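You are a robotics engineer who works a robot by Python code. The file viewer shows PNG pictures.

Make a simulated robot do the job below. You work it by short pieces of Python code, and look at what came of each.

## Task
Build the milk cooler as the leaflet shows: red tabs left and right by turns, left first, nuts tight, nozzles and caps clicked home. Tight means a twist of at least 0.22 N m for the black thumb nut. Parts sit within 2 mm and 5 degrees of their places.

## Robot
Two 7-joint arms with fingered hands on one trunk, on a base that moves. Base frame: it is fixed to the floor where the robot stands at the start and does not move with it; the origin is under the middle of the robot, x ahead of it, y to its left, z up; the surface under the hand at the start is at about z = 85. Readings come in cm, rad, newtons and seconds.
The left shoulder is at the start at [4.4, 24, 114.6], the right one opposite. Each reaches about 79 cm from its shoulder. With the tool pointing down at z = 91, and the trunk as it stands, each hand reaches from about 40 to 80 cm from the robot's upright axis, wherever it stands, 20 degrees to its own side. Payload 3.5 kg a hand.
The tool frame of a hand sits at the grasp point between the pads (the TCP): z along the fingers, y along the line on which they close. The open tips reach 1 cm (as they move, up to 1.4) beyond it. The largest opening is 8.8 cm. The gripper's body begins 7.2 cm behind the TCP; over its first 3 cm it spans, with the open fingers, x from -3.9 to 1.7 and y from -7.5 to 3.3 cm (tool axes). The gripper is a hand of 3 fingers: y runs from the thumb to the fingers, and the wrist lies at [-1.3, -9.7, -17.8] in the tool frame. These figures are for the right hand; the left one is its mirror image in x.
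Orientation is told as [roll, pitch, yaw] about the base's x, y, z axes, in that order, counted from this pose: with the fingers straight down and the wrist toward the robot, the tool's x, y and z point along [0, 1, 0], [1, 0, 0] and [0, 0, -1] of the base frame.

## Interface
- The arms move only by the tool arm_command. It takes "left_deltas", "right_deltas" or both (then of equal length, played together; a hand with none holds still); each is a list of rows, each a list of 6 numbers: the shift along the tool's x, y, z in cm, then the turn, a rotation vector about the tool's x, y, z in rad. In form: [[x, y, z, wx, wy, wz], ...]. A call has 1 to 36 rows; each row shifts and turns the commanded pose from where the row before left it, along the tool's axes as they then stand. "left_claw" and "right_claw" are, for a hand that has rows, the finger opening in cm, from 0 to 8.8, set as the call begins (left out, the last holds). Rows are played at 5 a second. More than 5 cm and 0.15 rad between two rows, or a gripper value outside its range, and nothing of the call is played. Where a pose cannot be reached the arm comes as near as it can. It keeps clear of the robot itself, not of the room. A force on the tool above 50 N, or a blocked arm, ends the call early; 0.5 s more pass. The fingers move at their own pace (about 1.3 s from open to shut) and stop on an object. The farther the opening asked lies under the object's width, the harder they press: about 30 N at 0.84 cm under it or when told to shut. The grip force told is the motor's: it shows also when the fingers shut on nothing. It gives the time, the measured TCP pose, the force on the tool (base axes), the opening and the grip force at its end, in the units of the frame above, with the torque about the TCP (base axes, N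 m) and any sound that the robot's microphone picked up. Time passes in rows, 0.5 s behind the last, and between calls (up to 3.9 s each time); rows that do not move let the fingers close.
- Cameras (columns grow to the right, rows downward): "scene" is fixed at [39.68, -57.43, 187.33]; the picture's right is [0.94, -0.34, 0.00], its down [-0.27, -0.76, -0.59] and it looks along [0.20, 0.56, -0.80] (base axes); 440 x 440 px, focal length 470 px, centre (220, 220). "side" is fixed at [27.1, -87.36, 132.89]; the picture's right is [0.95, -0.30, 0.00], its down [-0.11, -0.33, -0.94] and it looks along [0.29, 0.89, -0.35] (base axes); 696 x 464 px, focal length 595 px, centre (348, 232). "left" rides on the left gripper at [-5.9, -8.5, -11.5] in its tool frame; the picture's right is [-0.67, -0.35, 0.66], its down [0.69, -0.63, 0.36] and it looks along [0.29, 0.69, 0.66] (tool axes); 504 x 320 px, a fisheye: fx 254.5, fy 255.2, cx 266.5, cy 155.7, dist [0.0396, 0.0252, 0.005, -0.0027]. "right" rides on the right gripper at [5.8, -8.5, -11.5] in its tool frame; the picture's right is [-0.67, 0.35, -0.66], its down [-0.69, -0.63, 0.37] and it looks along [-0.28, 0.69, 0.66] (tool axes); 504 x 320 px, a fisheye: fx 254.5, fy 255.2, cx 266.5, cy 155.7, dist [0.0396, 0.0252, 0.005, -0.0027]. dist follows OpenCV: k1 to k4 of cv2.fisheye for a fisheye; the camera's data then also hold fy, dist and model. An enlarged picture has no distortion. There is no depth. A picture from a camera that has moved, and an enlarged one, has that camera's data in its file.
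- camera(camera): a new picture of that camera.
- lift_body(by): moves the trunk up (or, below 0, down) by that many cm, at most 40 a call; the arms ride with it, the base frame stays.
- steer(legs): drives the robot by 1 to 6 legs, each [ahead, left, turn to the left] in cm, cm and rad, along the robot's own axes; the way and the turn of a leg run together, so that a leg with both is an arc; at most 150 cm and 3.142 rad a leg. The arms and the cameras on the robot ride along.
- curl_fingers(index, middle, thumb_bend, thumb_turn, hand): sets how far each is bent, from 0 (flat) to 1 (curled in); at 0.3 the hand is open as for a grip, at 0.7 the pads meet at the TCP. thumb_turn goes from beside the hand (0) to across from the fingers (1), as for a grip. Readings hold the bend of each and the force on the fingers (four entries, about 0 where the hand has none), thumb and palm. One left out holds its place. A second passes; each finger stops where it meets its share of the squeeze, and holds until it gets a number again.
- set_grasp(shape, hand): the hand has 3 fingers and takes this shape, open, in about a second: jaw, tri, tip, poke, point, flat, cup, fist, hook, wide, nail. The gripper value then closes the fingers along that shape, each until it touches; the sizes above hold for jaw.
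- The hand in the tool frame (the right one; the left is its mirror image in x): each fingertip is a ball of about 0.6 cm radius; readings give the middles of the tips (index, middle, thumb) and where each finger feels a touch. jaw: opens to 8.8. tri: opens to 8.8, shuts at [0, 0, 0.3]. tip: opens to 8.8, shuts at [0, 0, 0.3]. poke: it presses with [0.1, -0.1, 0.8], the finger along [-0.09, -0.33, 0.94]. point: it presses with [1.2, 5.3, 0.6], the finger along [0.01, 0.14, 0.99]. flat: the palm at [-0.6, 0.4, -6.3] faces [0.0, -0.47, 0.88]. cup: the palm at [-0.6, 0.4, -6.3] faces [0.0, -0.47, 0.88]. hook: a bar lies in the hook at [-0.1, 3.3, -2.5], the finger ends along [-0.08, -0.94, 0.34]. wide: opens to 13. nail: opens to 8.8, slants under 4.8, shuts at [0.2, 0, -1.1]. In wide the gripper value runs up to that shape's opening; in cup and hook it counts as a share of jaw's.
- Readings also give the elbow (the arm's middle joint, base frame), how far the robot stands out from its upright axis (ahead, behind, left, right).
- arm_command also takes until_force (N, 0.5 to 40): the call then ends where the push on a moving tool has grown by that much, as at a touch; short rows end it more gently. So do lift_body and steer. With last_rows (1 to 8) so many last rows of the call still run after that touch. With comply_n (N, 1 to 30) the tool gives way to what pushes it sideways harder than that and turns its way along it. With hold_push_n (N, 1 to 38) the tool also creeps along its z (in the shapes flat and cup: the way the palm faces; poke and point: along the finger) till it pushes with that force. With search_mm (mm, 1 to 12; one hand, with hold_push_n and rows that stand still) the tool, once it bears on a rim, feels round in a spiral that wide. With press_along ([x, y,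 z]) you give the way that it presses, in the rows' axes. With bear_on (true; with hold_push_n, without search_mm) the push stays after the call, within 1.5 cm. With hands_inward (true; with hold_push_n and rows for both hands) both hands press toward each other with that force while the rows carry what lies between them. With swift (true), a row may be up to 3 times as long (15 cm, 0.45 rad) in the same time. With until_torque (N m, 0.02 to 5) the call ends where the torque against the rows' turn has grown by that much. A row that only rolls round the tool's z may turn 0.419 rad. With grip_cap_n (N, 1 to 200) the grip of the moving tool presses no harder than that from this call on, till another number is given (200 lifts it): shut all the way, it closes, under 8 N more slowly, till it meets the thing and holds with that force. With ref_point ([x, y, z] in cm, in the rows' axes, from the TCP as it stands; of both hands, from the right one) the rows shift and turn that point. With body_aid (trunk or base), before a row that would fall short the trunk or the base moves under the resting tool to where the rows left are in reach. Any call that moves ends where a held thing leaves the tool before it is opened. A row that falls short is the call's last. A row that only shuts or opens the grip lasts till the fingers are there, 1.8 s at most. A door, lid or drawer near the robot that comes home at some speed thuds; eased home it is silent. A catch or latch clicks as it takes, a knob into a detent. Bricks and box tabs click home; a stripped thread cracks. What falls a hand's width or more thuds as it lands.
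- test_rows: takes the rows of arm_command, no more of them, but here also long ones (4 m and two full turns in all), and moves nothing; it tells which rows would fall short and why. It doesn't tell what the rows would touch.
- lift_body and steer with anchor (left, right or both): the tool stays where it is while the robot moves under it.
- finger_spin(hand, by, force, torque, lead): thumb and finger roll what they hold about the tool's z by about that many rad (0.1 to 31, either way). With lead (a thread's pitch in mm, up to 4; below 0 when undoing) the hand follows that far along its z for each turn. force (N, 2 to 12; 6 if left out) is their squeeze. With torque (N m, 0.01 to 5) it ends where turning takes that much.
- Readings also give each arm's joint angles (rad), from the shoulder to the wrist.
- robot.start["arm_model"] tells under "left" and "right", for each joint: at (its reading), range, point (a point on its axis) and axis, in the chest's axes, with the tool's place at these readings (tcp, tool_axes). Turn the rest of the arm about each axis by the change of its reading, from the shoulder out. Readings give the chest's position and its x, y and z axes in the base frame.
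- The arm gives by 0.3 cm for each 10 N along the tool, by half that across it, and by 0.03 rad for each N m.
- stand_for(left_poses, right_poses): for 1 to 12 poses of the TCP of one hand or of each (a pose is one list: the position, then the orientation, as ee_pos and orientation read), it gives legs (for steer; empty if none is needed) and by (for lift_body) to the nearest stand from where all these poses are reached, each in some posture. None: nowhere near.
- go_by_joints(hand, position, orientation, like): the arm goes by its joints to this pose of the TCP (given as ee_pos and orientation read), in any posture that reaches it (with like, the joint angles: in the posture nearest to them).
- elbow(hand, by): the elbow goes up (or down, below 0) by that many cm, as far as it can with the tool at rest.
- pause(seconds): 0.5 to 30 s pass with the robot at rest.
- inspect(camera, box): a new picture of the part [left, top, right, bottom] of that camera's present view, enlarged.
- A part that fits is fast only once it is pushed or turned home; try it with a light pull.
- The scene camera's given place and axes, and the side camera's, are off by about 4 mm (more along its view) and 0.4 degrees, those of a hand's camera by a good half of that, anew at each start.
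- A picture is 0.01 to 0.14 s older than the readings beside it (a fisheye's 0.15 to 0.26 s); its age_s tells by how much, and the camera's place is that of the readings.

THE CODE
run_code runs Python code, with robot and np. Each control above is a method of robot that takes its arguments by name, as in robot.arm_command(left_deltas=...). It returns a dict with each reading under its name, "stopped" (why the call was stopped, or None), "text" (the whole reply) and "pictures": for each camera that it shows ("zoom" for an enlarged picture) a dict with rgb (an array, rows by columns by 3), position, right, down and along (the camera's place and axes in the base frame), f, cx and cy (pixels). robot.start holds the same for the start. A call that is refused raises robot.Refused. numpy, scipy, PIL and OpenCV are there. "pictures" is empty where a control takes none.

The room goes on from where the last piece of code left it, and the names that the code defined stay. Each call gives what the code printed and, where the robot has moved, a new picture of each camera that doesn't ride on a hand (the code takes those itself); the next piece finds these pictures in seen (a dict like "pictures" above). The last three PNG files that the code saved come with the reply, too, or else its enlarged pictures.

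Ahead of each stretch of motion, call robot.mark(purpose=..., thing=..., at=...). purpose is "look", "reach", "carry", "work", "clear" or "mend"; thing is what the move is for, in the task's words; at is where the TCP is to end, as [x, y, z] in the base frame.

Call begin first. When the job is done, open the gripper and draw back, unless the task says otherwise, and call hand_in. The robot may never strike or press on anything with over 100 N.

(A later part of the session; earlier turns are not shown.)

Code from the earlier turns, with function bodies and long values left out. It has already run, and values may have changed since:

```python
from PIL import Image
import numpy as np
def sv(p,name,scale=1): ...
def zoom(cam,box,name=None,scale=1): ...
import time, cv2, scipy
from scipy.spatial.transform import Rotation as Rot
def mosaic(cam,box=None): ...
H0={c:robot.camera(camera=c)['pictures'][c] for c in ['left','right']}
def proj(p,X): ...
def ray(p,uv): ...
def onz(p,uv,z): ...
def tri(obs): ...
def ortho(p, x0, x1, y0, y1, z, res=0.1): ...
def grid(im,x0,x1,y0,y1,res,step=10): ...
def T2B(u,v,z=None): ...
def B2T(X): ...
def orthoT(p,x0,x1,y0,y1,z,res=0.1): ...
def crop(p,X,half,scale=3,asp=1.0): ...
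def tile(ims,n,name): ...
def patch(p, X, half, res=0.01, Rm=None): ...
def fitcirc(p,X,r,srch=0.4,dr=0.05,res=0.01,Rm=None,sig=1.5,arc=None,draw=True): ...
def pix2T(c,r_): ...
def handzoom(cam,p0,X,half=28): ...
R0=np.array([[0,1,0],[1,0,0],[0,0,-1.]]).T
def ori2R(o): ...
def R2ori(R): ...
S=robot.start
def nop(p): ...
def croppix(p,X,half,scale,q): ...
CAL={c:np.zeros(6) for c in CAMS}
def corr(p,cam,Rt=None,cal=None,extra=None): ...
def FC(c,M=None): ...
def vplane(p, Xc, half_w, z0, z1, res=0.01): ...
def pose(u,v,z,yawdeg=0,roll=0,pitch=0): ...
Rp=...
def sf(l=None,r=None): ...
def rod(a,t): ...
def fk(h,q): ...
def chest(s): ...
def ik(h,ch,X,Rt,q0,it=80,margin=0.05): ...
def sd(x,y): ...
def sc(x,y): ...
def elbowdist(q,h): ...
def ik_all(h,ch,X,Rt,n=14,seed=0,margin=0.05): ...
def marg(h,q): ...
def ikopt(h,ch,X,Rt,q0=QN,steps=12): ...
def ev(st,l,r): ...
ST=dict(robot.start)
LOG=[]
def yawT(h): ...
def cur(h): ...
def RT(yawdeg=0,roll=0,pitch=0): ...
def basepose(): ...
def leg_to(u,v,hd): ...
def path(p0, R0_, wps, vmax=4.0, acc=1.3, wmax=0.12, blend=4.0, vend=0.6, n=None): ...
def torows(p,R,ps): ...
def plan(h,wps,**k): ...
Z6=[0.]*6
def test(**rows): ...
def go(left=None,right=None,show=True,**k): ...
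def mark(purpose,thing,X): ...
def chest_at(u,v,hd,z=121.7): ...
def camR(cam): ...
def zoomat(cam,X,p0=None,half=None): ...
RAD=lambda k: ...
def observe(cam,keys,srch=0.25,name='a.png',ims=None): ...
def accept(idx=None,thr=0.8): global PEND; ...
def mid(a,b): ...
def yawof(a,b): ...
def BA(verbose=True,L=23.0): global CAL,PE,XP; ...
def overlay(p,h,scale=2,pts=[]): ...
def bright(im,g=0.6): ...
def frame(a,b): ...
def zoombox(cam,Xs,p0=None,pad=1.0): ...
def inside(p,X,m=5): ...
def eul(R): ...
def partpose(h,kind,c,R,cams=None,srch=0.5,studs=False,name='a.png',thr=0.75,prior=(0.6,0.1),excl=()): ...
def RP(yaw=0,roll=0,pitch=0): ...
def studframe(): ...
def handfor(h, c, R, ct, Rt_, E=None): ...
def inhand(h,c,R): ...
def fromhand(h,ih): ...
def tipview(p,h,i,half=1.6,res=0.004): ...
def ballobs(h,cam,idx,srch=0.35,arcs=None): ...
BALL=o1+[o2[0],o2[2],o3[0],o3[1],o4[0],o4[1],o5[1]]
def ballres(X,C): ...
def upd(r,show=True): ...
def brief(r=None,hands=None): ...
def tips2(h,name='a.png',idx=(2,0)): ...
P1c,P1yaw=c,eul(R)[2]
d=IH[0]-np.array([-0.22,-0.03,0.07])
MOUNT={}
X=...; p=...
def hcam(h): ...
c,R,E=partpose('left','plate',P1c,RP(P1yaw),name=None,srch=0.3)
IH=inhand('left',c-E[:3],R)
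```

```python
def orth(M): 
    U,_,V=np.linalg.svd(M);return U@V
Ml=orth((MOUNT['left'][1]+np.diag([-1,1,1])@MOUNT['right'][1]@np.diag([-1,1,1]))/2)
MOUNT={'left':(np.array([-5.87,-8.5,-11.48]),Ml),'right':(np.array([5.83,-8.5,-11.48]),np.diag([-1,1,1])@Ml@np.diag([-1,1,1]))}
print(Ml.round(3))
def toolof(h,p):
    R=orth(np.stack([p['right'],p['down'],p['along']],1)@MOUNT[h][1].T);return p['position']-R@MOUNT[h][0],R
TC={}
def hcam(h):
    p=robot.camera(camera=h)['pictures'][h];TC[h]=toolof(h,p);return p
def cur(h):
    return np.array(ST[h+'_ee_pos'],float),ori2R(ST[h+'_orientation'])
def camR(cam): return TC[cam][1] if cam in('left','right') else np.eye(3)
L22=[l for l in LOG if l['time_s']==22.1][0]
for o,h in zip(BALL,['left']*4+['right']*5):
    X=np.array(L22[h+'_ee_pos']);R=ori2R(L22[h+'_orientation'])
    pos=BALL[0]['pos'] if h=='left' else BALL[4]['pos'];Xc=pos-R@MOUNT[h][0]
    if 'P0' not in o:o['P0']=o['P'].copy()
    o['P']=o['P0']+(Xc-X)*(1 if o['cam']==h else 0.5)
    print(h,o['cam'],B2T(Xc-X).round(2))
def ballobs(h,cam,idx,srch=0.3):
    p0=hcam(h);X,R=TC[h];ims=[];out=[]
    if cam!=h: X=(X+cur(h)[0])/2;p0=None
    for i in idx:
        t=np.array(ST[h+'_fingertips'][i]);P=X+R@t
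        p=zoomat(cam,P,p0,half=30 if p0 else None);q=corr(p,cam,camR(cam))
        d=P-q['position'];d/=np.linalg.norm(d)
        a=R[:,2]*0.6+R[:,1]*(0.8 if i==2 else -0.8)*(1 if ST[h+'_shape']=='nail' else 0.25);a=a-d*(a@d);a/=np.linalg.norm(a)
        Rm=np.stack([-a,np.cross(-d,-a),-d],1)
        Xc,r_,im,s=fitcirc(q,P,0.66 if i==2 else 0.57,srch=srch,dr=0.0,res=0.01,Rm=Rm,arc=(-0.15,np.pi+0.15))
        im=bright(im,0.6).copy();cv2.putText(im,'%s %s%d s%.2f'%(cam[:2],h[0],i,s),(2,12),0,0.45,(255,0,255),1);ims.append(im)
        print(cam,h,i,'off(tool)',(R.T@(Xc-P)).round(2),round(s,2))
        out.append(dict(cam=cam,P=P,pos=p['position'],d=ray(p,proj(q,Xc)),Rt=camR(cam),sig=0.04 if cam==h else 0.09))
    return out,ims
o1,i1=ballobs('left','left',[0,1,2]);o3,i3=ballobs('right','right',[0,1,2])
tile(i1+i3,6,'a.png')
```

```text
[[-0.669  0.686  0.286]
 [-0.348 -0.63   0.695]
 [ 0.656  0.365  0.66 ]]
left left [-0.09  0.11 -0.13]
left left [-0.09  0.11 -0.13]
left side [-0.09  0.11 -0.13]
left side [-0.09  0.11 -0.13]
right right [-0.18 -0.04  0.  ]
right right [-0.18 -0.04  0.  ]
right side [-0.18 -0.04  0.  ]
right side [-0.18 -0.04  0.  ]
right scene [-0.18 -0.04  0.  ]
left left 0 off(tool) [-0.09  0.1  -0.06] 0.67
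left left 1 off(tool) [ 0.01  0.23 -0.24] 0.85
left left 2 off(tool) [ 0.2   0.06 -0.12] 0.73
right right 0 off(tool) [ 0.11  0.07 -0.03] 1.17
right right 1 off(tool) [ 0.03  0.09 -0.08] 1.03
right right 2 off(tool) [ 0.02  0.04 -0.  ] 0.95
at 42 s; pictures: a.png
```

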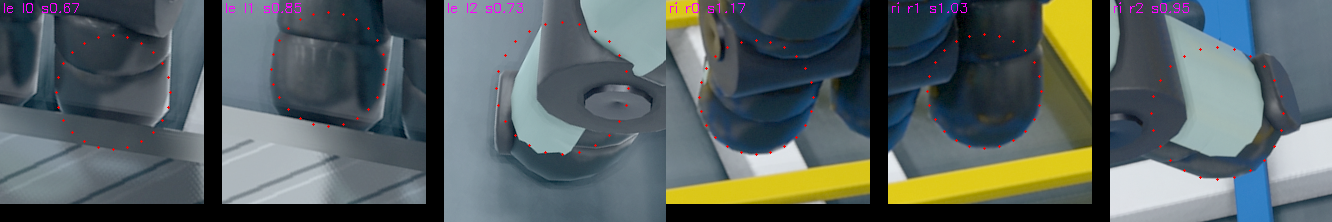

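```python
BALL+=o3
BA()
print((ballres(None,CAL).reshape(-1,3)*np.array([o['sig'] for o in BALL])[:,None]).round(2).tolist())
def intool(h,c,R,E):
    # part pose in the tool frame, from the hand camera alone
    X,Rh=TC[h];cam=X+Rh@MOUNT[h][0];Re=Rot.from_rotvec(E[3:]).as_matrix()
    c2=cam+Re.T@(c-cam-E[:3]);R2=Re.T@R
    return Rh.T@(c2-X),Rh.T@R2
def truehand(h,c,R,E):
    t,Ri=intool(h,c,R,E);Rh=R@Ri.T;return c-Rh@t,Rh
def meas(h,kind,c,R,**k):
    global IH
    k.setdefault('name',None)
    c,R,E=partpose(h,kind,c,R,**k);IH=intool(h,c,R,E)
    print('   in tool',IH[0].round(3),'tilt',np.degrees(Rot.from_matrix(R0@IH[1]).as_euler('xyz')).round(2),'true-read',B2T(truehand(h,c,R,E)[0]-cur(h)[0]).round(2))
    return c,R,E
c,R,E=meas('left','plate',P1c,RP(P1yaw),srch=0.3,name='a.png')
```

```text
cost 20.2
scene [-0.16 -0.03 -0.13] [0.31 0.05 0.29] rms 0.007
side [-0.37  0.11  0.06] [ 0.06 -0.06 -0.12] rms 0.006
left [-0.02 -0.02 -0.08] [-0.1  -0.06  0.11] rms 0.008
right [ 0.22  0.14 -0.06] [0.01 0.17 0.04] rms 0.013
[('right', 'P2E', 'right3.6', 0.027), ('right', 'SL', 'right3.6', 0.024), ('left', 'N2', 'left0', 0.022), ('right', 'P5T', 'right0', 0.022)]
left0 [-0.02 -0.05  0.04] [-0.6 -0.2 -1. ]
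left10.7 [-0.02 -0.02 -0.04] [-0.4  0.1 -0.4]
left3.6 [ 0.03  0.01 -0.04] [ 0.1 -0.   0.5]
right0 [-0.09  0.09  0.03] [1.1 1.  0.3]
right10.7 [ 0.09  0.01 -0.07] [0.  0.1 0. ]
right3.6 [-0.03  0.02  0.05] [ 0.2 -0.8  0. ]
SL [42.06 13.59 94.77]
SR [42.02 -9.4  94.77]
[[-0.06, 0.03, -0.02], [0.01, -0.02, -0.01], [0.08, 0.01, 0.02], [0.11, 0.01, 0.01], [0.03, 0.03, 0.04], [-0.01, -0.04, -0.01], [-0.06, 0.03, -0.0], [-0.04, -0.04, -0.12], [-0.06, -0.06, -0.05], [0.03, 0.04, 0.03], [-0.01, -0.03, -0.01], [-0.03, 0.03, -0.02]]
part [38.04  33.146 86.462] rpy [ 0.04  0.05 -3.81] n 11 studs 0 maxerr 0.005 sd [0.015 0.018 0.021] [0.14 0.25 0.1 ] E [0.01 0.14 0.09] [ 0.6 -0.   0.3]
   in tool [-0.142 -0.014 -0.24 ] tilt [ 0.02 -0.07  0.12] true-read [-0.13  0.07 -0.11]
at 42 s; pictures: a.png
```

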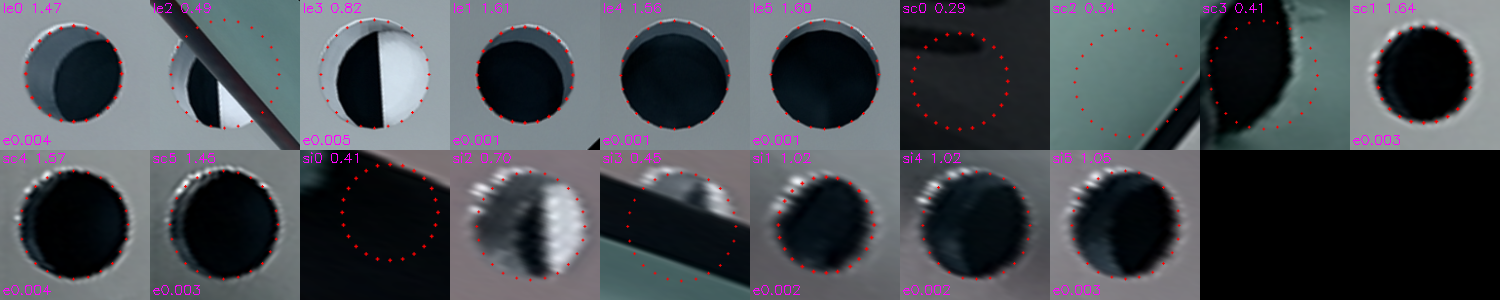

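```python
d=IH[0]-np.array([-0.2,-0.02,0.10]);print(d)
r=go(left=[[*map(float,d),0,0,0],Z6,Z6])
c,R,E=meas('left','plate',c,R,srch=0.2)
if abs(IH[0][2]-0.10)<0.08:
    r=go(left=[Z6,Z6,Z6],left_claw=0,grip_cap_n=16)
    c,R,E=meas('left','plate',c,R,srch=0.4)
X,Rh=cur('left');p=corr(zoomat('side',X+[0,0,0.5]),'side')
tile([tipview(p,'left',i,2.2,0.007) for i in (2,0)],2,'a.png')
```

```text
[ 0.0575205   0.00612361 -0.33975689]
t 43.0 stopped None {}
  left [38.2  33.38 86.56] rp [0.002, 0.0] yaw -3.96 F [-1.   0.2  0.1] meanF [ 0.22  0.03 -0.13] M [ 0.01  0.01 -0.01] gap 6.67 gf 0.2 ff [0.0, 0.0, 0.0, 0.0, 0.1, 0.1] tips [[-0.48, 3.84, 0.29], [0.89, 3.92, 0.3], [0.01, -4.0, 0.27]] q [ 0.1   1.02 -0.35  2.12  0.9  -1.28  1.04]
part [38.034 33.147 86.464] rpy [ 0.05  0.07 -3.76] n 11 studs 0 maxerr 0.004 sd [0.015 0.018 0.02 ] [0.14 0.25 0.1 ] E [ 0.04 -0.08 -0.01] [-0.3 -0.3 -0.7]
   in tool [-0.216 -0.022  0.048] tilt [0.04 0.   0.13] true-read [-0.13 -0.02 -0.05]
t 44.6 stopped None {'left_touch': [[-0.49, 2.87, 0.32], [0.9, 2.89, 0.28], [0.01, -2.81, 0.33]]}
  left [38.19 33.38 86.56] rp [0.003, 0.0] yaw -3.96 F [-0.2 -0.  -0.6] meanF [ 0.32 -0.05 -0.08] M [-0.01 -0.04 -0.01] gap 5.31 gf 16.2 ff [9.7, 5.7, 0.0, 0.1, 15.2, 0.0] tips [[-0.44, 3.29, 0.22], [0.86, 3.22, 0.24], [-0.02, -3.33, 0.28]] q [ 0.1   1.02 -0.35  2.12  0.9  -1.28  1.04]
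part [37.919 33.158 86.461] rpy [ 0.04  0.1  -3.88] n 11 studs 0 maxerr 0.007 sd [0.015 0.018 0.02 ] [0.14 0.25 0.1 ] E [ 0.05 -0.07 -0.03] [-0.3 -0.2 -0.7]
   in tool [-0.218 -0.15   0.021] tilt [0.02 0.04 0.02] true-read [-0.11 -0.02 -0.08]
at 45 s; pictures: scene, side, a.png
```

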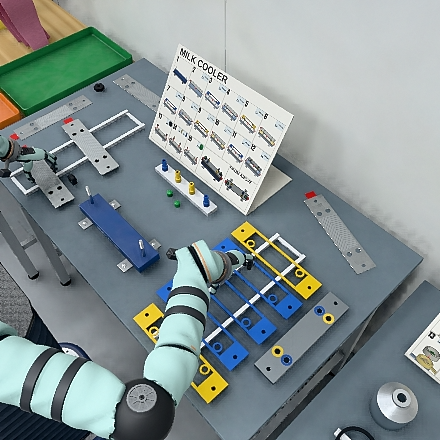

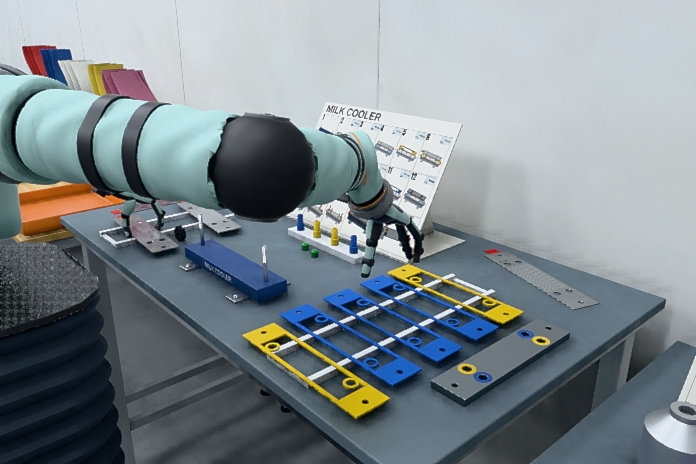

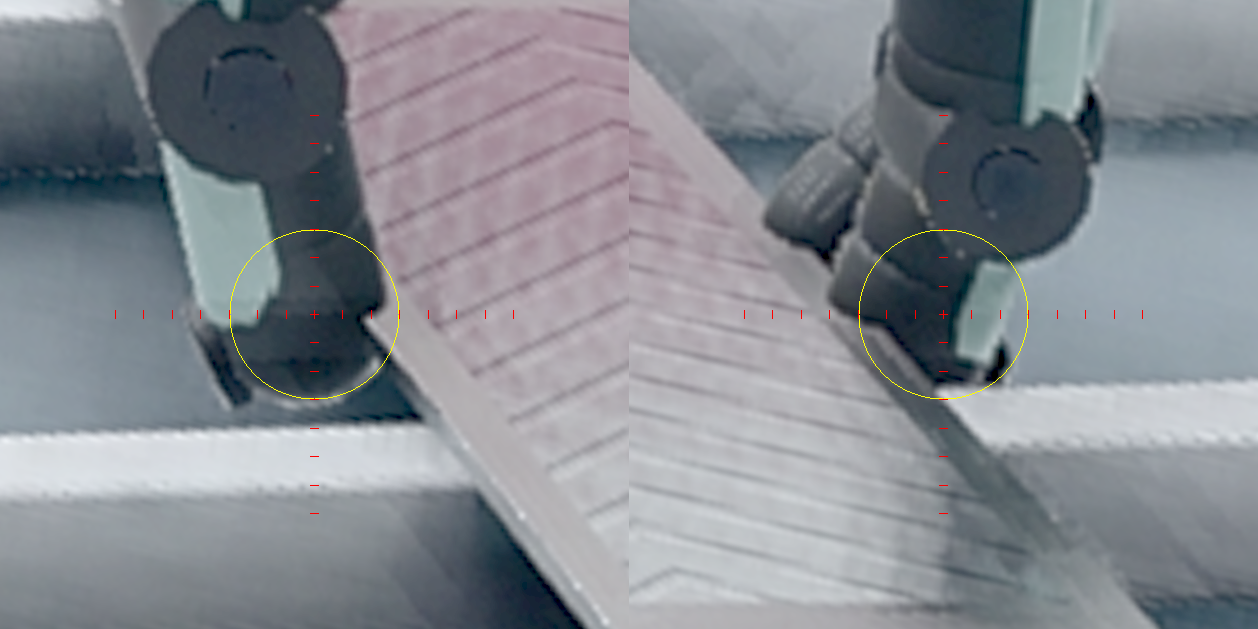

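```python
X,Rh=cur('left')
mark('carry','first plate',X+[0,0,1.0])
def fromtool(h):
    X,Rh=cur(h);return X+Rh@IH[0],Rh@IH[1]
r=go(left=[[0,0,-0.3,0,0,0],[0,0,-0.6,0,0,0],Z6,Z6,Z6])
if not r['stopped']:
    c,R,E=meas('left','plate',*fromtool('left'),srch=0.5)
    r=upd(robot.pause(seconds=2.0))
    c,R,E=meas('left','plate',c,R,srch=0.5)
```

```text
t 45.7 stopped None {'left_touch': [[-0.57, 2.88, 0.15], [0.91, 2.94, 0.32], [-0.01, -2.87, 0.29]]}
  left [38.11 33.18 87.44] rp [0.002, 0.0] yaw -3.96 F [-0.1  1.  -2.1] meanF [-0.5   0.22 -2.75] M [-0.01  0.   -0.02] gap 5.29 gf 15.9 ff [9.7, 5.6, 0.1, 0.0, 15.0, 0.1] tips [[-0.44, 3.29, 0.22], [0.86, 3.22, 0.24], [-0.02, -3.33, 0.28]] q [ 0.11  1.03 -0.34  2.14  0.93 -1.31  1.06]
part [37.913 32.989 87.403] rpy [-1.7   0.17 -3.93] n 11 studs 0 maxerr 0.034 sd [0.015 0.022 0.026] [0.21 0.27 0.1 ] E [ 0.11 -0.07  0.09] [-3.6 -1.8 -0. ]
   in tool [-0.214 -0.142  0.068] tilt [-1.47  0.08 -0.1 ] true-read [-0.04  0.02  0.03]
t 47.7 stopped None {'left_touch': [[-0.56, 2.9, 0.33], [0.86, 2.82, 0.34], [-0.01, -2.91, 0.22]]}
  left [38.1  33.18 87.44] rp [0.002, 0.0] yaw -3.96 F [ 0.2  0.  -1.9] meanF [-0.12 -0.07 -2.51] M [0.   0.   0.01] gap 5.29 gf 16.6 ff [9.5, 5.4, 0.0, 0.0, 15.1, 0.1] tips [[-0.44, 3.29, 0.22], [0.86, 3.22, 0.24], [-0.02, -3.33, 0.28]] q [ 0.11  1.03 -0.34  2.14  0.93 -1.31  1.06]
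part [37.931 33.052 87.286] rpy [-2.95  0.11 -3.89] n 11 studs 0 maxerr 0.005 sd [0.015 0.018 0.02 ] [0.14 0.25 0.1 ] E [ 0.11 -0.03 -0.04] [ 0.6 -0.1 -0.8]
   in tool [-0.22  -0.131  0.076] tilt [-2.97  0.02 -0.02] true-read [-0.02  0.08 -0.08]
at 48 s; pictures: scene, side, 468_zoom.png, 469_zoom.png, 470_zoom.png
```

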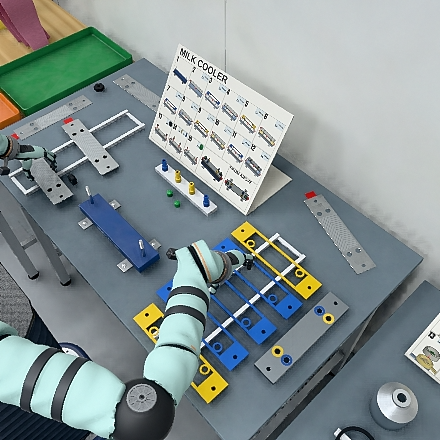

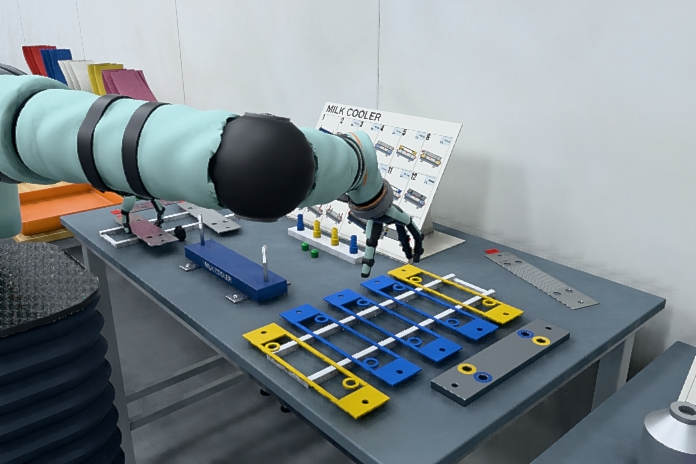

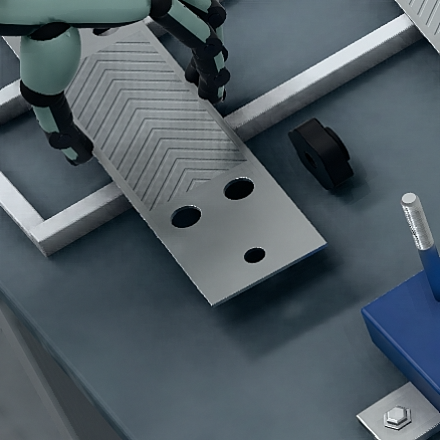

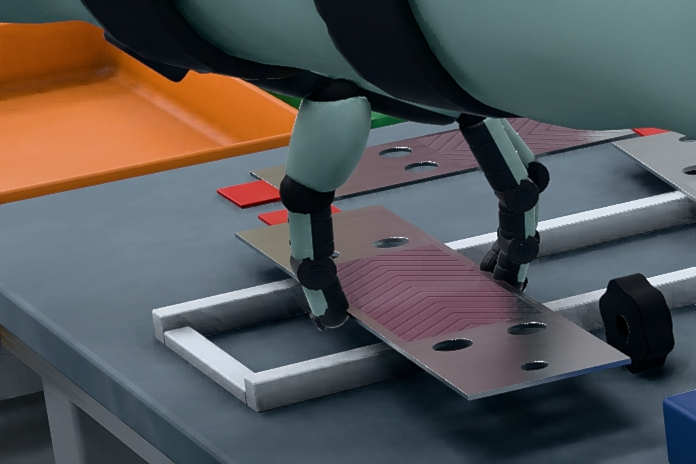

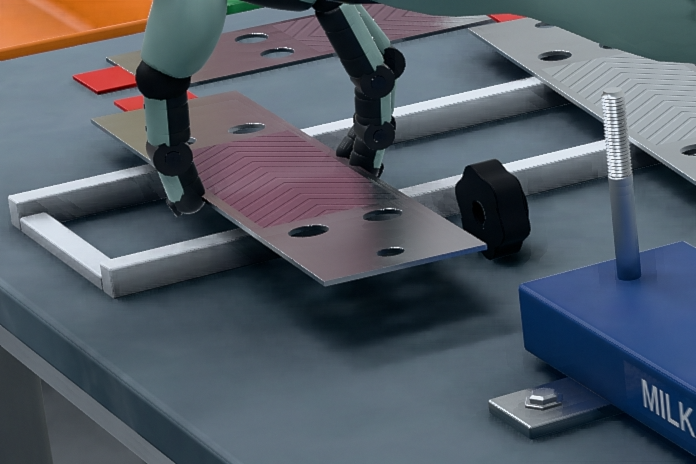

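```python
c,R,E=meas('left','plate',c,R,srch=0.3)
cs,Rs=studframe();Rs=RP(eul(Rs)[2])
def handfor(h,c,R,E,ct,Rt_):
    # commanded hand pose (in readings' terms) that takes the part from (c,R) to (ct,Rt_)
    X,Rh=cur(h);Xtrue,_=truehand(h,c,R,E);off=Xtrue-X;D=Rt_@R.T
    return ct+D@(Xtrue-c)-off,D@Rh
Xt,Rt_=handfor('left',c,R,E,cs+[0,0,1.3],Rs)
X,Rh=cur('left')
wps=[(X+[0,0,4.5],Rt_,3),(X+T2B(3,-4,10.0),Rt_,5),(Xt+[0,0,1.0],Rt_,2),(Xt,Rt_)]
rows=plan('left',wps,vmax=2.2,acc=0.4);print(len(rows))
mark('carry','first plate',Xt)
if test(left=rows): r=go(left=rows+[Z6,Z6])
print(B2T(Xt))
if not r['stopped']:
    c,R,E=meas('left','plate',*fromtool('left'),studs=True,srch=0.7,name='a.png')
    print('err',B2T(c-cs).round(3),eul(Rs))
```

```text
part [37.931 33.053 87.285] rpy [-2.94  0.11 -3.89] n 11 studs 0 maxerr 0.006 sd [0.015 0.018 0.02 ] [0.14 0.25 0.1 ] E [ 0.12 -0.03 -0.04] [ 0.5 -0.1 -1. ]
   in tool [-0.222 -0.134  0.076] tilt [-2.96  0.03 -0.  ] true-read [-0.02  0.09 -0.08]
23
test: every row is in reach
t 51.7 stopped stopped in row 18 (left hand): the held thing left the tool; the commanded pose is now the measured one {}
  left [42.13  9.94 97.62] rp [0.051, -0.006] yaw -0.18 F [0.  0.5 0.3] meanF None M [0.02 0.04 0.04] gap 1.86 gf 15.9 ff [0.0, 0.0, 0.0, 0.0, 0.0, 0.0] tips [[-0.4, 0.64, 0.06], [0.9, 1.12, 0.04], [-0.14, -0.25, -0.32]] q [ 0.83  0.51 -0.79  2.09  1.24 -2.35  1.97]
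[42.19657133  2.23007596 96.23837384]
at 52 s; pictures: scene, side, 476_zoom.png, 477_zoom.png, 478_zoom.png
```

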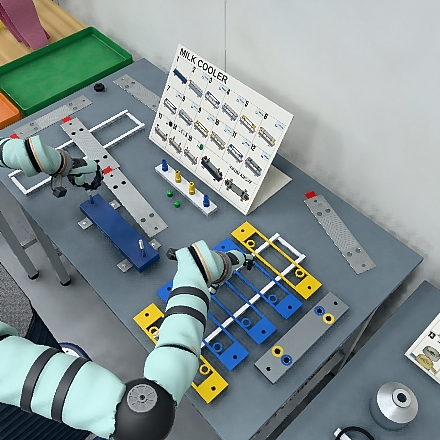

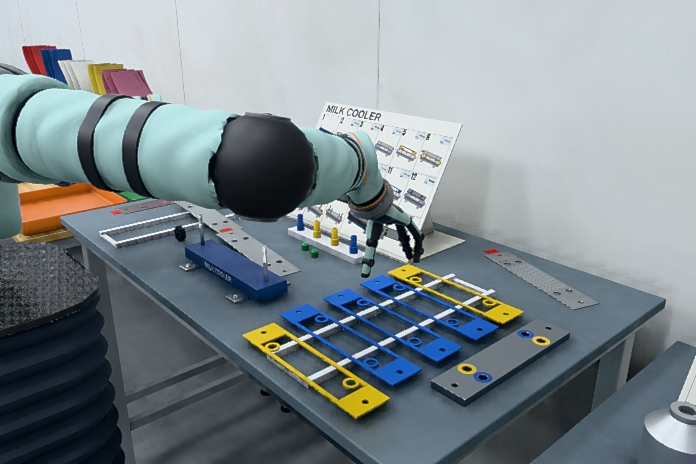

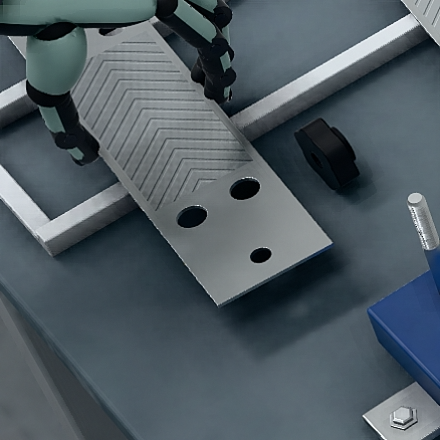

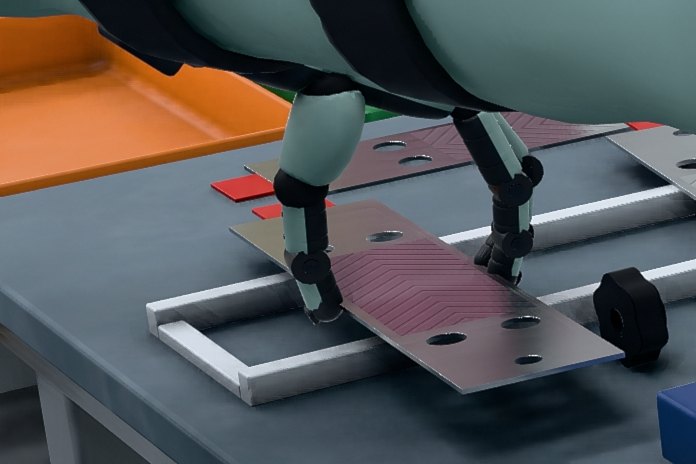

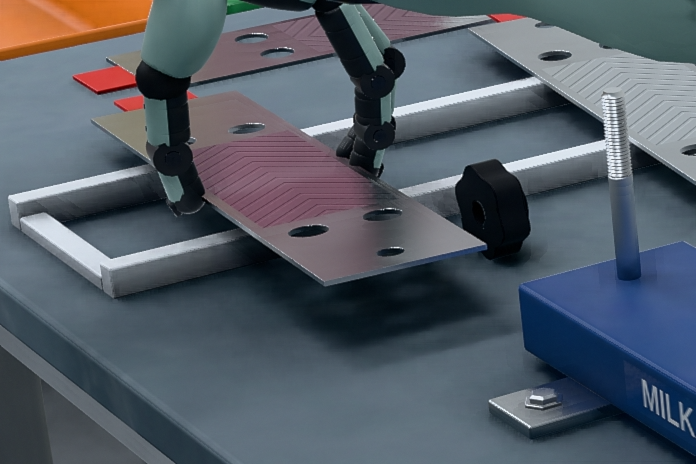

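```python
print(LOG[-1]['text'][-300:])
Mx={'scene':mosaic('scene',[40,120,230,290])}
Image.fromarray(grid(orthoT(FC('scene',Mx),30,75,-15,50,85.25,0.05),30,75,-15,50,0.05,5)).save('a.png')
sv(zoom('side',[160,190,340,310]),'b.png',2)
sv(hcam('left'),'c.png',2)
```

```text
heading: [-2.92, 0.69, 0.42]
stands out: [58.5, 26.0, 40.2, 57.3]
chest position: [-3.37, 0.55, 121.67]
chest axes: [[0.9106, 0.4069, -0.0721], [-0.4079, 0.913, 0.0001], [0.0658, 0.0293, 0.9974]]
stopped in row 18 (left hand): the held thing left the tool; the commanded pose is now the measured one
at 52 s; pictures: a.png, b.png, c.png
```

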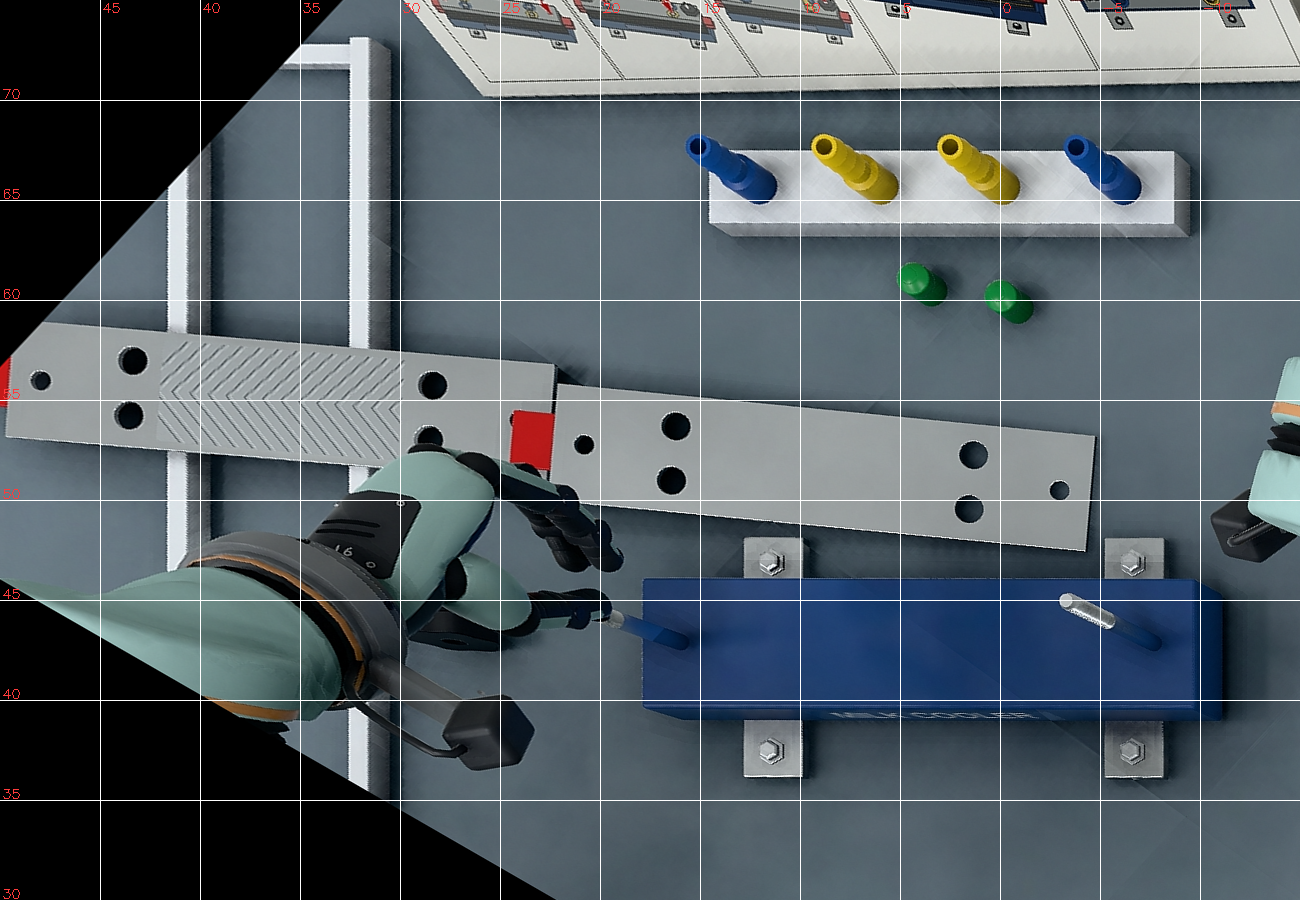

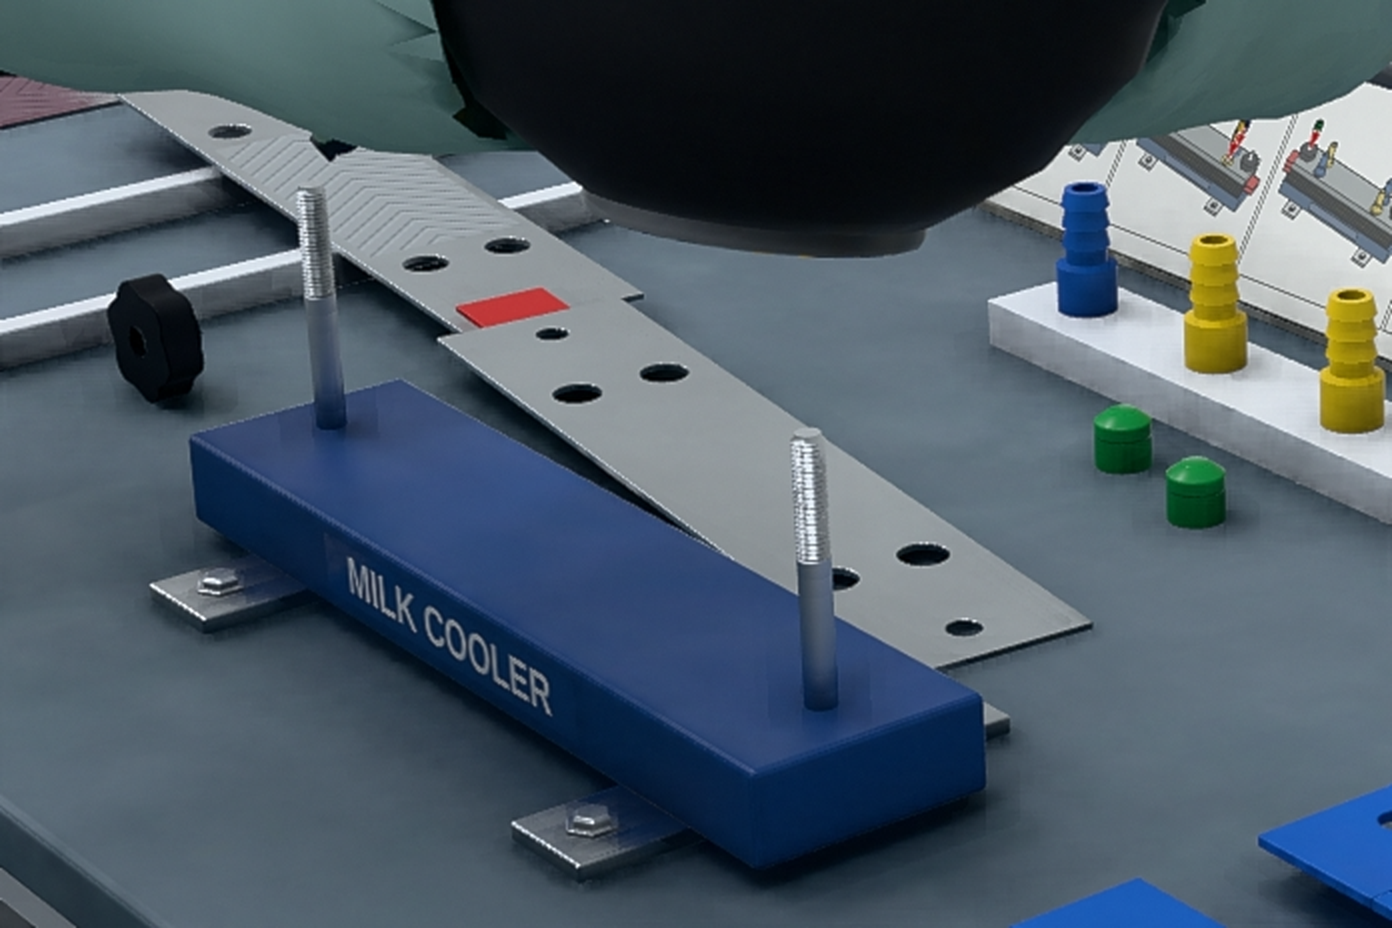

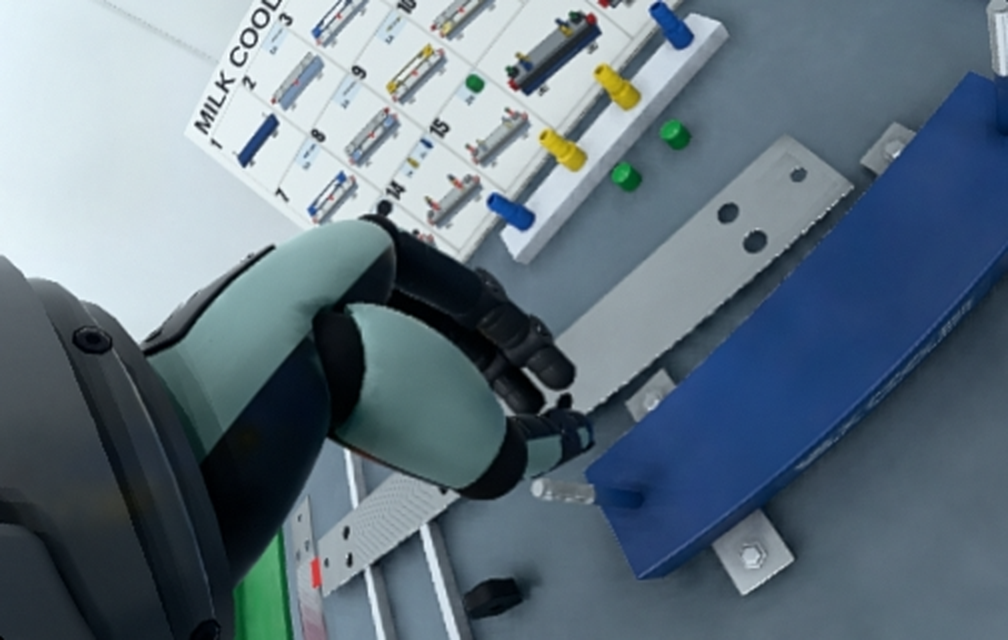

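```python
ACT=['left','right']
def two(u,v,z,yaw=0,d=8.5):
    c_=T2B(u,v,z);y=RP(yaw)[:,1];return {'left':(c_+d*y,RT(yaw)),'right':(c_-d*y,RT(yaw))}
cases={'P2':two(54.4,34.6,85.3,-5),'P2hi':two(52,28,95,-3),'Chi':two(42,2,95),'Clo':two(42,2,88.6),'R48':two(50,35,85.3),'R58':two(58,35,85.3)}
def ev2(st):
    ch=chest_at(*st);o={}
    for k,ps in cases.items(): o[k]=[round(float(ikopt(h,ch,*ps[h])[1]),2) for h in('left','right')]
    for k in['B2','B1','Y1']: o[k]=round(float(ikopt('right',ch,Rp[k][:3],ori2R(Rp[k][3:]))[1]),2)
    return o
for st in [(-2,2,0,122),(-2,10,0,122),(-2,14,0,122),(-4,14,0,122),(-2,18,0,122),(-3,10,8,122),(-3,6,14,122),(-4,14,5,122),(-2,14,0,127)]:
    print(st,ev2(st))
for d in [7,8,8.5,9,10]:
    ps=two(42,2,99,0,d);rows={}
    for h in ps: rows[h]=plan(h,[ps[h]],n=14)
    n=max(len(r_) for r_ in rows.values());rows={h:r_+[Z6]*(n-len(r_)) for h,r_ in rows.items()}
    print(d,end=' ');test(**rows)
Image.fromarray(np.zeros((8,8,3),np.uint8)).save('a.png')
```

```text
(-2, 2, 0, 122) {'P2': [0.8, -8.93], 'P2hi': [0.81, -0.17], 'Chi': [0.4, 0.41], 'Clo': [0.5, 0.51], 'R48': [0.99, -8.36], 'R58': [0.65, -9.92], 'B2': 0.83, 'B1': 0.48, 'Y1': 0.29}
(-2, 10, 0, 122) {'P2': [0.94, -1.12], 'P2hi': [0.73, 0.5], 'Chi': [0.57, 0.31], 'Clo': [0.67, 0.41], 'R48': [0.85, -0.23], 'R58': [0.82, -3.84], 'B2': 0.97, 'B1': 0.63, 'Y1': 0.46}
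(-2, 14, 0, 122) {'P2': [0.94, -0.07], 'P2hi': [0.72, 0.72], 'Chi': [0.67, 0.29], 'Clo': [0.69, 0.39], 'R48': [0.8, 0.17], 'R58': [0.86, -1.92], 'B2': 0.99, 'B1': 0.73, 'Y1': 0.56}
(-4, 14, 0, 122) {'P2': [0.9, -0.13], 'P2hi': [0.81, 0.69], 'Chi': [0.74, 0.36], 'Clo': [0.76, 0.46], 'R48': [0.89, 0.09], 'R58': [0.74, -2.87], 'B2': 0.9, 'B1': 0.79, 'Y1': 0.61}
(-2, 18, 0, 122) {'P2': [0.94, 0.31], 'P2hi': [0.72, 0.85], 'Chi': [0.67, 0.29], 'Clo': [0.67, 0.39], 'R48': [0.78, 0.47], 'R58': [0.89, 0.01], 'B2': 0.87, 'B1': 0.85, 'Y1': 0.68}
(-3, 10, 8, 122) {'P2': [0.72, -0.01], 'P2hi': [0.94, 0.77], 'Chi': [0.73, 0.23], 'Clo': [0.76, 0.33], 'R48': [0.92, 0.25], 'R58': [0.53, -1.75], 'B2': 0.89, 'B1': 0.6, 'Y1': 0.42}
(-3, 6, 14, 122) {'P2': [0.45, -0.08], 'P2hi': [0.96, 0.79], 'Chi': [0.74, 0.17], 'Clo': [0.77, 0.27], 'R48': [0.82, 0.24], 'R58': [0.16, -1.95], 'B2': 0.75, 'B1': 0.47, 'Y1': 0.28}
(-4, 14, 5, 122) {'P2': [0.78, 0.16], 'P2hi': [0.91, 0.82], 'Chi': [0.75, 0.29], 'Clo': [0.69, 0.39], 'R48': [0.94, 0.37], 'R58': [0.6, -1.35], 'B2': 0.98, 'B1': 0.75, 'Y1': 0.58}
(-2, 14, 0, 127) {'P2': [0.78, -2.19], 'P2hi': [0.87, 0.62], 'Chi': [0.76, 0.43], 'Clo': [0.72, 0.56], 'R48': [1.01, -0.2], 'R58': [0.6, -4.3], 'B2': 0.78, 'B1': 0.9, 'Y1': 0.72}
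7 test: every row is in reach
8 test: every row is in reach
8.5 test: every row is in reach
9 test: every row is in reach
10 test: every row is in reach
at 52 s; pictures: scene, side, a.png
```

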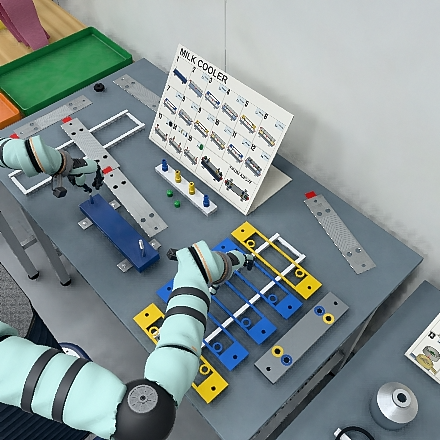

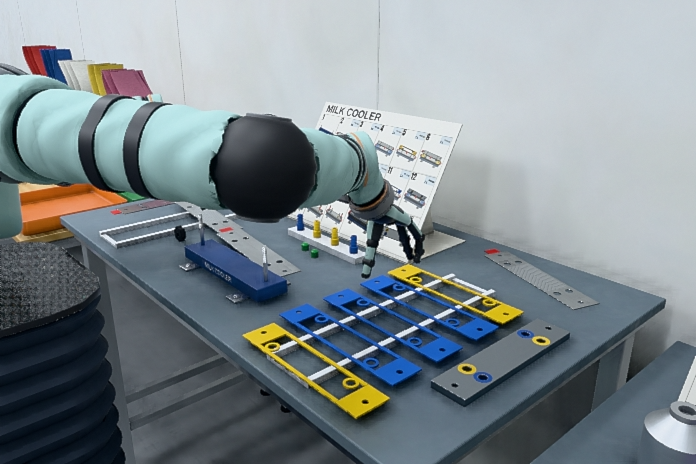

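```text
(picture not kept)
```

```python
def blank(): Image.fromarray(np.zeros((8,8,3),np.uint8)).save('a.png')
c1,R1,E=partpose('left','plate',T2B(51.55,8.55,86.05),RP(-5.6,3.0),name='a.png',srch=0.6)
P2c=mid('P2T','P2E');c2,R2,E=partpose('left','plate',P2c,RP(yawof('P2T','P2E')),name='b.png',srch=0.3,cams=['scene','side'])
print(B2T(P2c))
mark('reach','plate on the rack',c2)
r=upd(robot.steer(legs=[leg_to(-1.5,19,0)]));print(basepose())
```

```text
part [51.384  8.403 85.82 ] rpy [ 2.45  0.02 -4.77] n 16 studs 0 maxerr 0.007 sd [0.004 0.012 0.009] [0.07 0.21 0.03] E [ 0.1  -0.12 -0.01] [-0.3 -0.7 -1.2]
part [54.428 34.579 86.578] rpy [ 1.7   0.16 -4.14] n 8 studs 0 maxerr 0.009 sd [0.004 0.019 0.013] [0.09 0.23 0.03] E [0. 0. 0.] [0. 0. 0.]
[54.45162546 34.59097454 86.4600414 ]
t 54.3 stopped None {}
  left [43.09 26.52 97.47] rp [0.053, -0.005] yaw -0.47 F [-0.1  0.1  0.8] meanF None M [-0.02 -0.    0.03] gap 0.0 gf 15.6 ff [0.0, 0.0, 0.0, 0.0, 0.1, 0.1] tips [[-0.54, 0.18, 0.37], [0.89, 0.08, 0.3], [0.12, 0.15, 0.03]] q [ 0.83  0.51 -0.79  2.09  1.24 -2.35  1.97]
  right [ 50.95 -15.26  96.3 ] rp [-0.003, -0.002] yaw -0.81 F [-0.2  0.3  0.3] meanF None M [ 0.03 -0.    0.  ] gap 8.78 gf 0.0 ff [0.1, 0.0, 0.0, 0.0, 0.0, 0.0] tips [[0.46, 4.92, 0.15], [-0.89, 4.93, 0.29], [0.06, -4.99, 0.04]] q [ 0.92  1.38 -1.03  1.85  1.24 -1.06  1.21]
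(array([-1.62273801, 19.0140927 ]), np.float64(-0.008730399636250337))
at 54 s; pictures: scene, side, a.png, b.png
```

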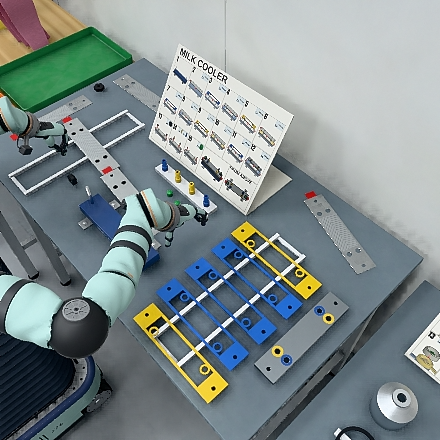

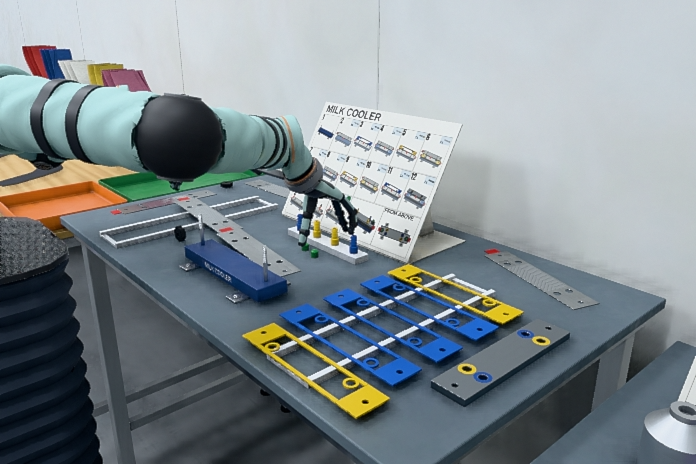

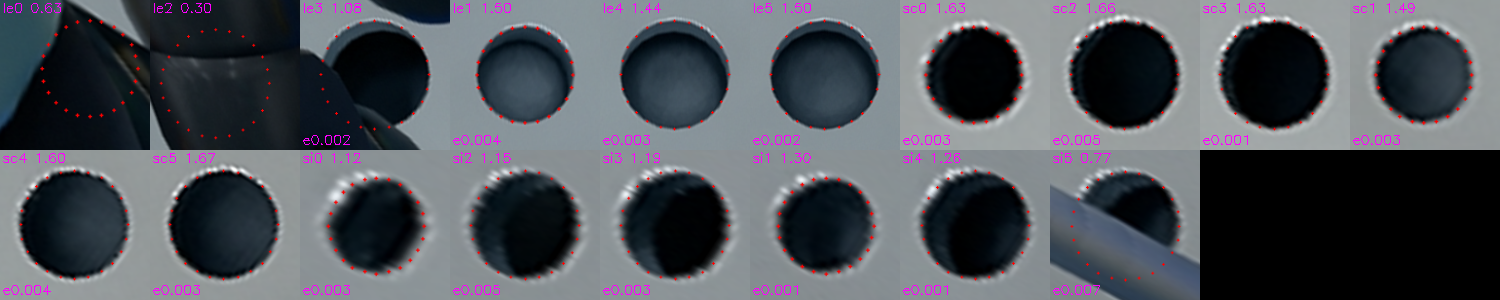

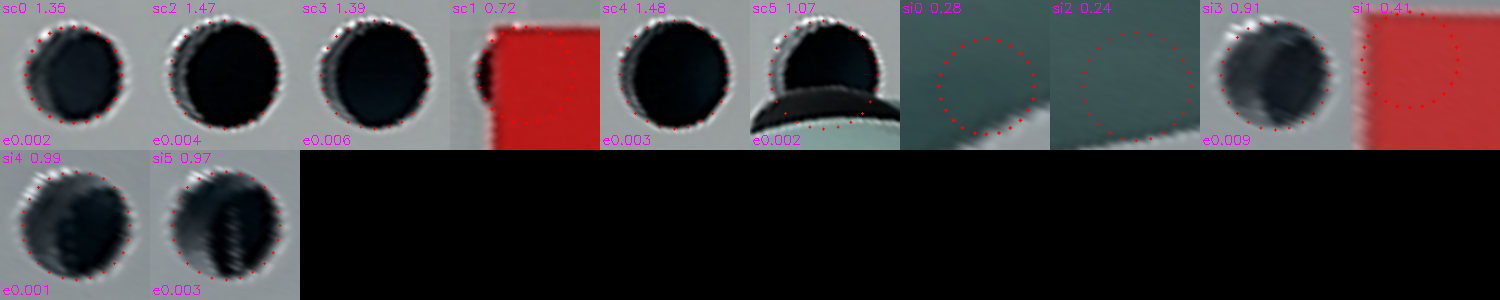

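```python
ZT=85.05
r=upd(robot.set_grasp(shape='poke',hand='right'),False);print(ST['right_fingertips'])
r=upd(robot.set_grasp(shape='nail',hand='left'),False)
port=c1+R1@np.array([1.35,-7.2,0]);tip=np.array(ST['right_fingertips'][0])
Xr=port+T2B(-0.05,0,2.2)-RT(0)@tip
D=8.5
Xl=c2+RP(-4.5)@np.array([0.1,D,3.0])
mark('mend','fallen plate',Xr)
rr=plan('right',[(Xr+T2B(0,-3,6),RT(0),4),(Xr,RT(0))],vmax=3)
rl=plan('left',[(Xl+[0,0,3],RT(-4.5),3),(Xl,RT(-4.5))],vmax=3)
n=max(len(rr),len(rl))+1;rr+=[Z6]*(n-len(rr));rl+=[Z6]*(n-len(rl))
if test(left=rl,right=rr): r=go(left=rl,right=rr,left_claw=6.0)
c1,R1,E=meas('right','plate',c1,R1,srch=0.3,name='a.png')
Xh,Rh=truehand('right',c1,R1,E);print('tip-port',B2T(Xh+Rh@np.array(ST['right_fingertips'][0])-port).round(2))
sv(hcam('right'),'b.png',2)
```

```text
[[0.16, 0.47, 0.46], [-0.88, -0.25, -3.54], [0.93, 0.19, -3.25]]
test: every row is in reach
t 62.9 stopped None {}
  left [55.17 43.04 89.57] rp [0.0, 0.002] yaw -4.36 F [ 0.7 -0.5  0.1] meanF None M [-0.01 -0.01  0.02] gap 6.01 gf 0.1 ff [0.0, 0.0, 0.0, 0.0, 0.0, 0.0] tips [[0.0, 3.6, -0.31], [0.81, -0.34, -3.88], [-0.02, -3.6, -0.4]] q [ 0.7   0.78 -0.61  1.61  1.   -1.36  1.02]
  right [52.07  1.04 87.79] rp [-0.001, 0.003] yaw 0.16 F [ 0.8 -1.3 -0.4] meanF None M [-0.01 -0.01  0.  ] gap 0.0 gf 0.1 ff [0.0, 0.0, 0.0, 0.0, 0.1, 0.0] tips [[0.17, 0.0, 0.23], [-0.88, -0.34, -4.07], [0.43, -0.28, -3.39]] q [ 0.96  0.88 -1.13  1.74  0.95 -1.33  1.58]
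part [51.385  8.406 85.822] rpy [ 2.46  0.02 -4.76] n 15 studs 0 maxerr 0.012 sd [0.005 0.015 0.01 ] [0.08 0.21 0.03] E [-0.05  0.14  0.07] [-0.5 -0.   0.6]
   in tool [ 7.39  -0.506  2.188] tilt [ 2.47 -0.07 -4.89] true-read [-0.16 -0.02  0.22]
tip-port [-0.22  0.07  2.27]
at 63 s; pictures: scene, side, a.png, b.png
```

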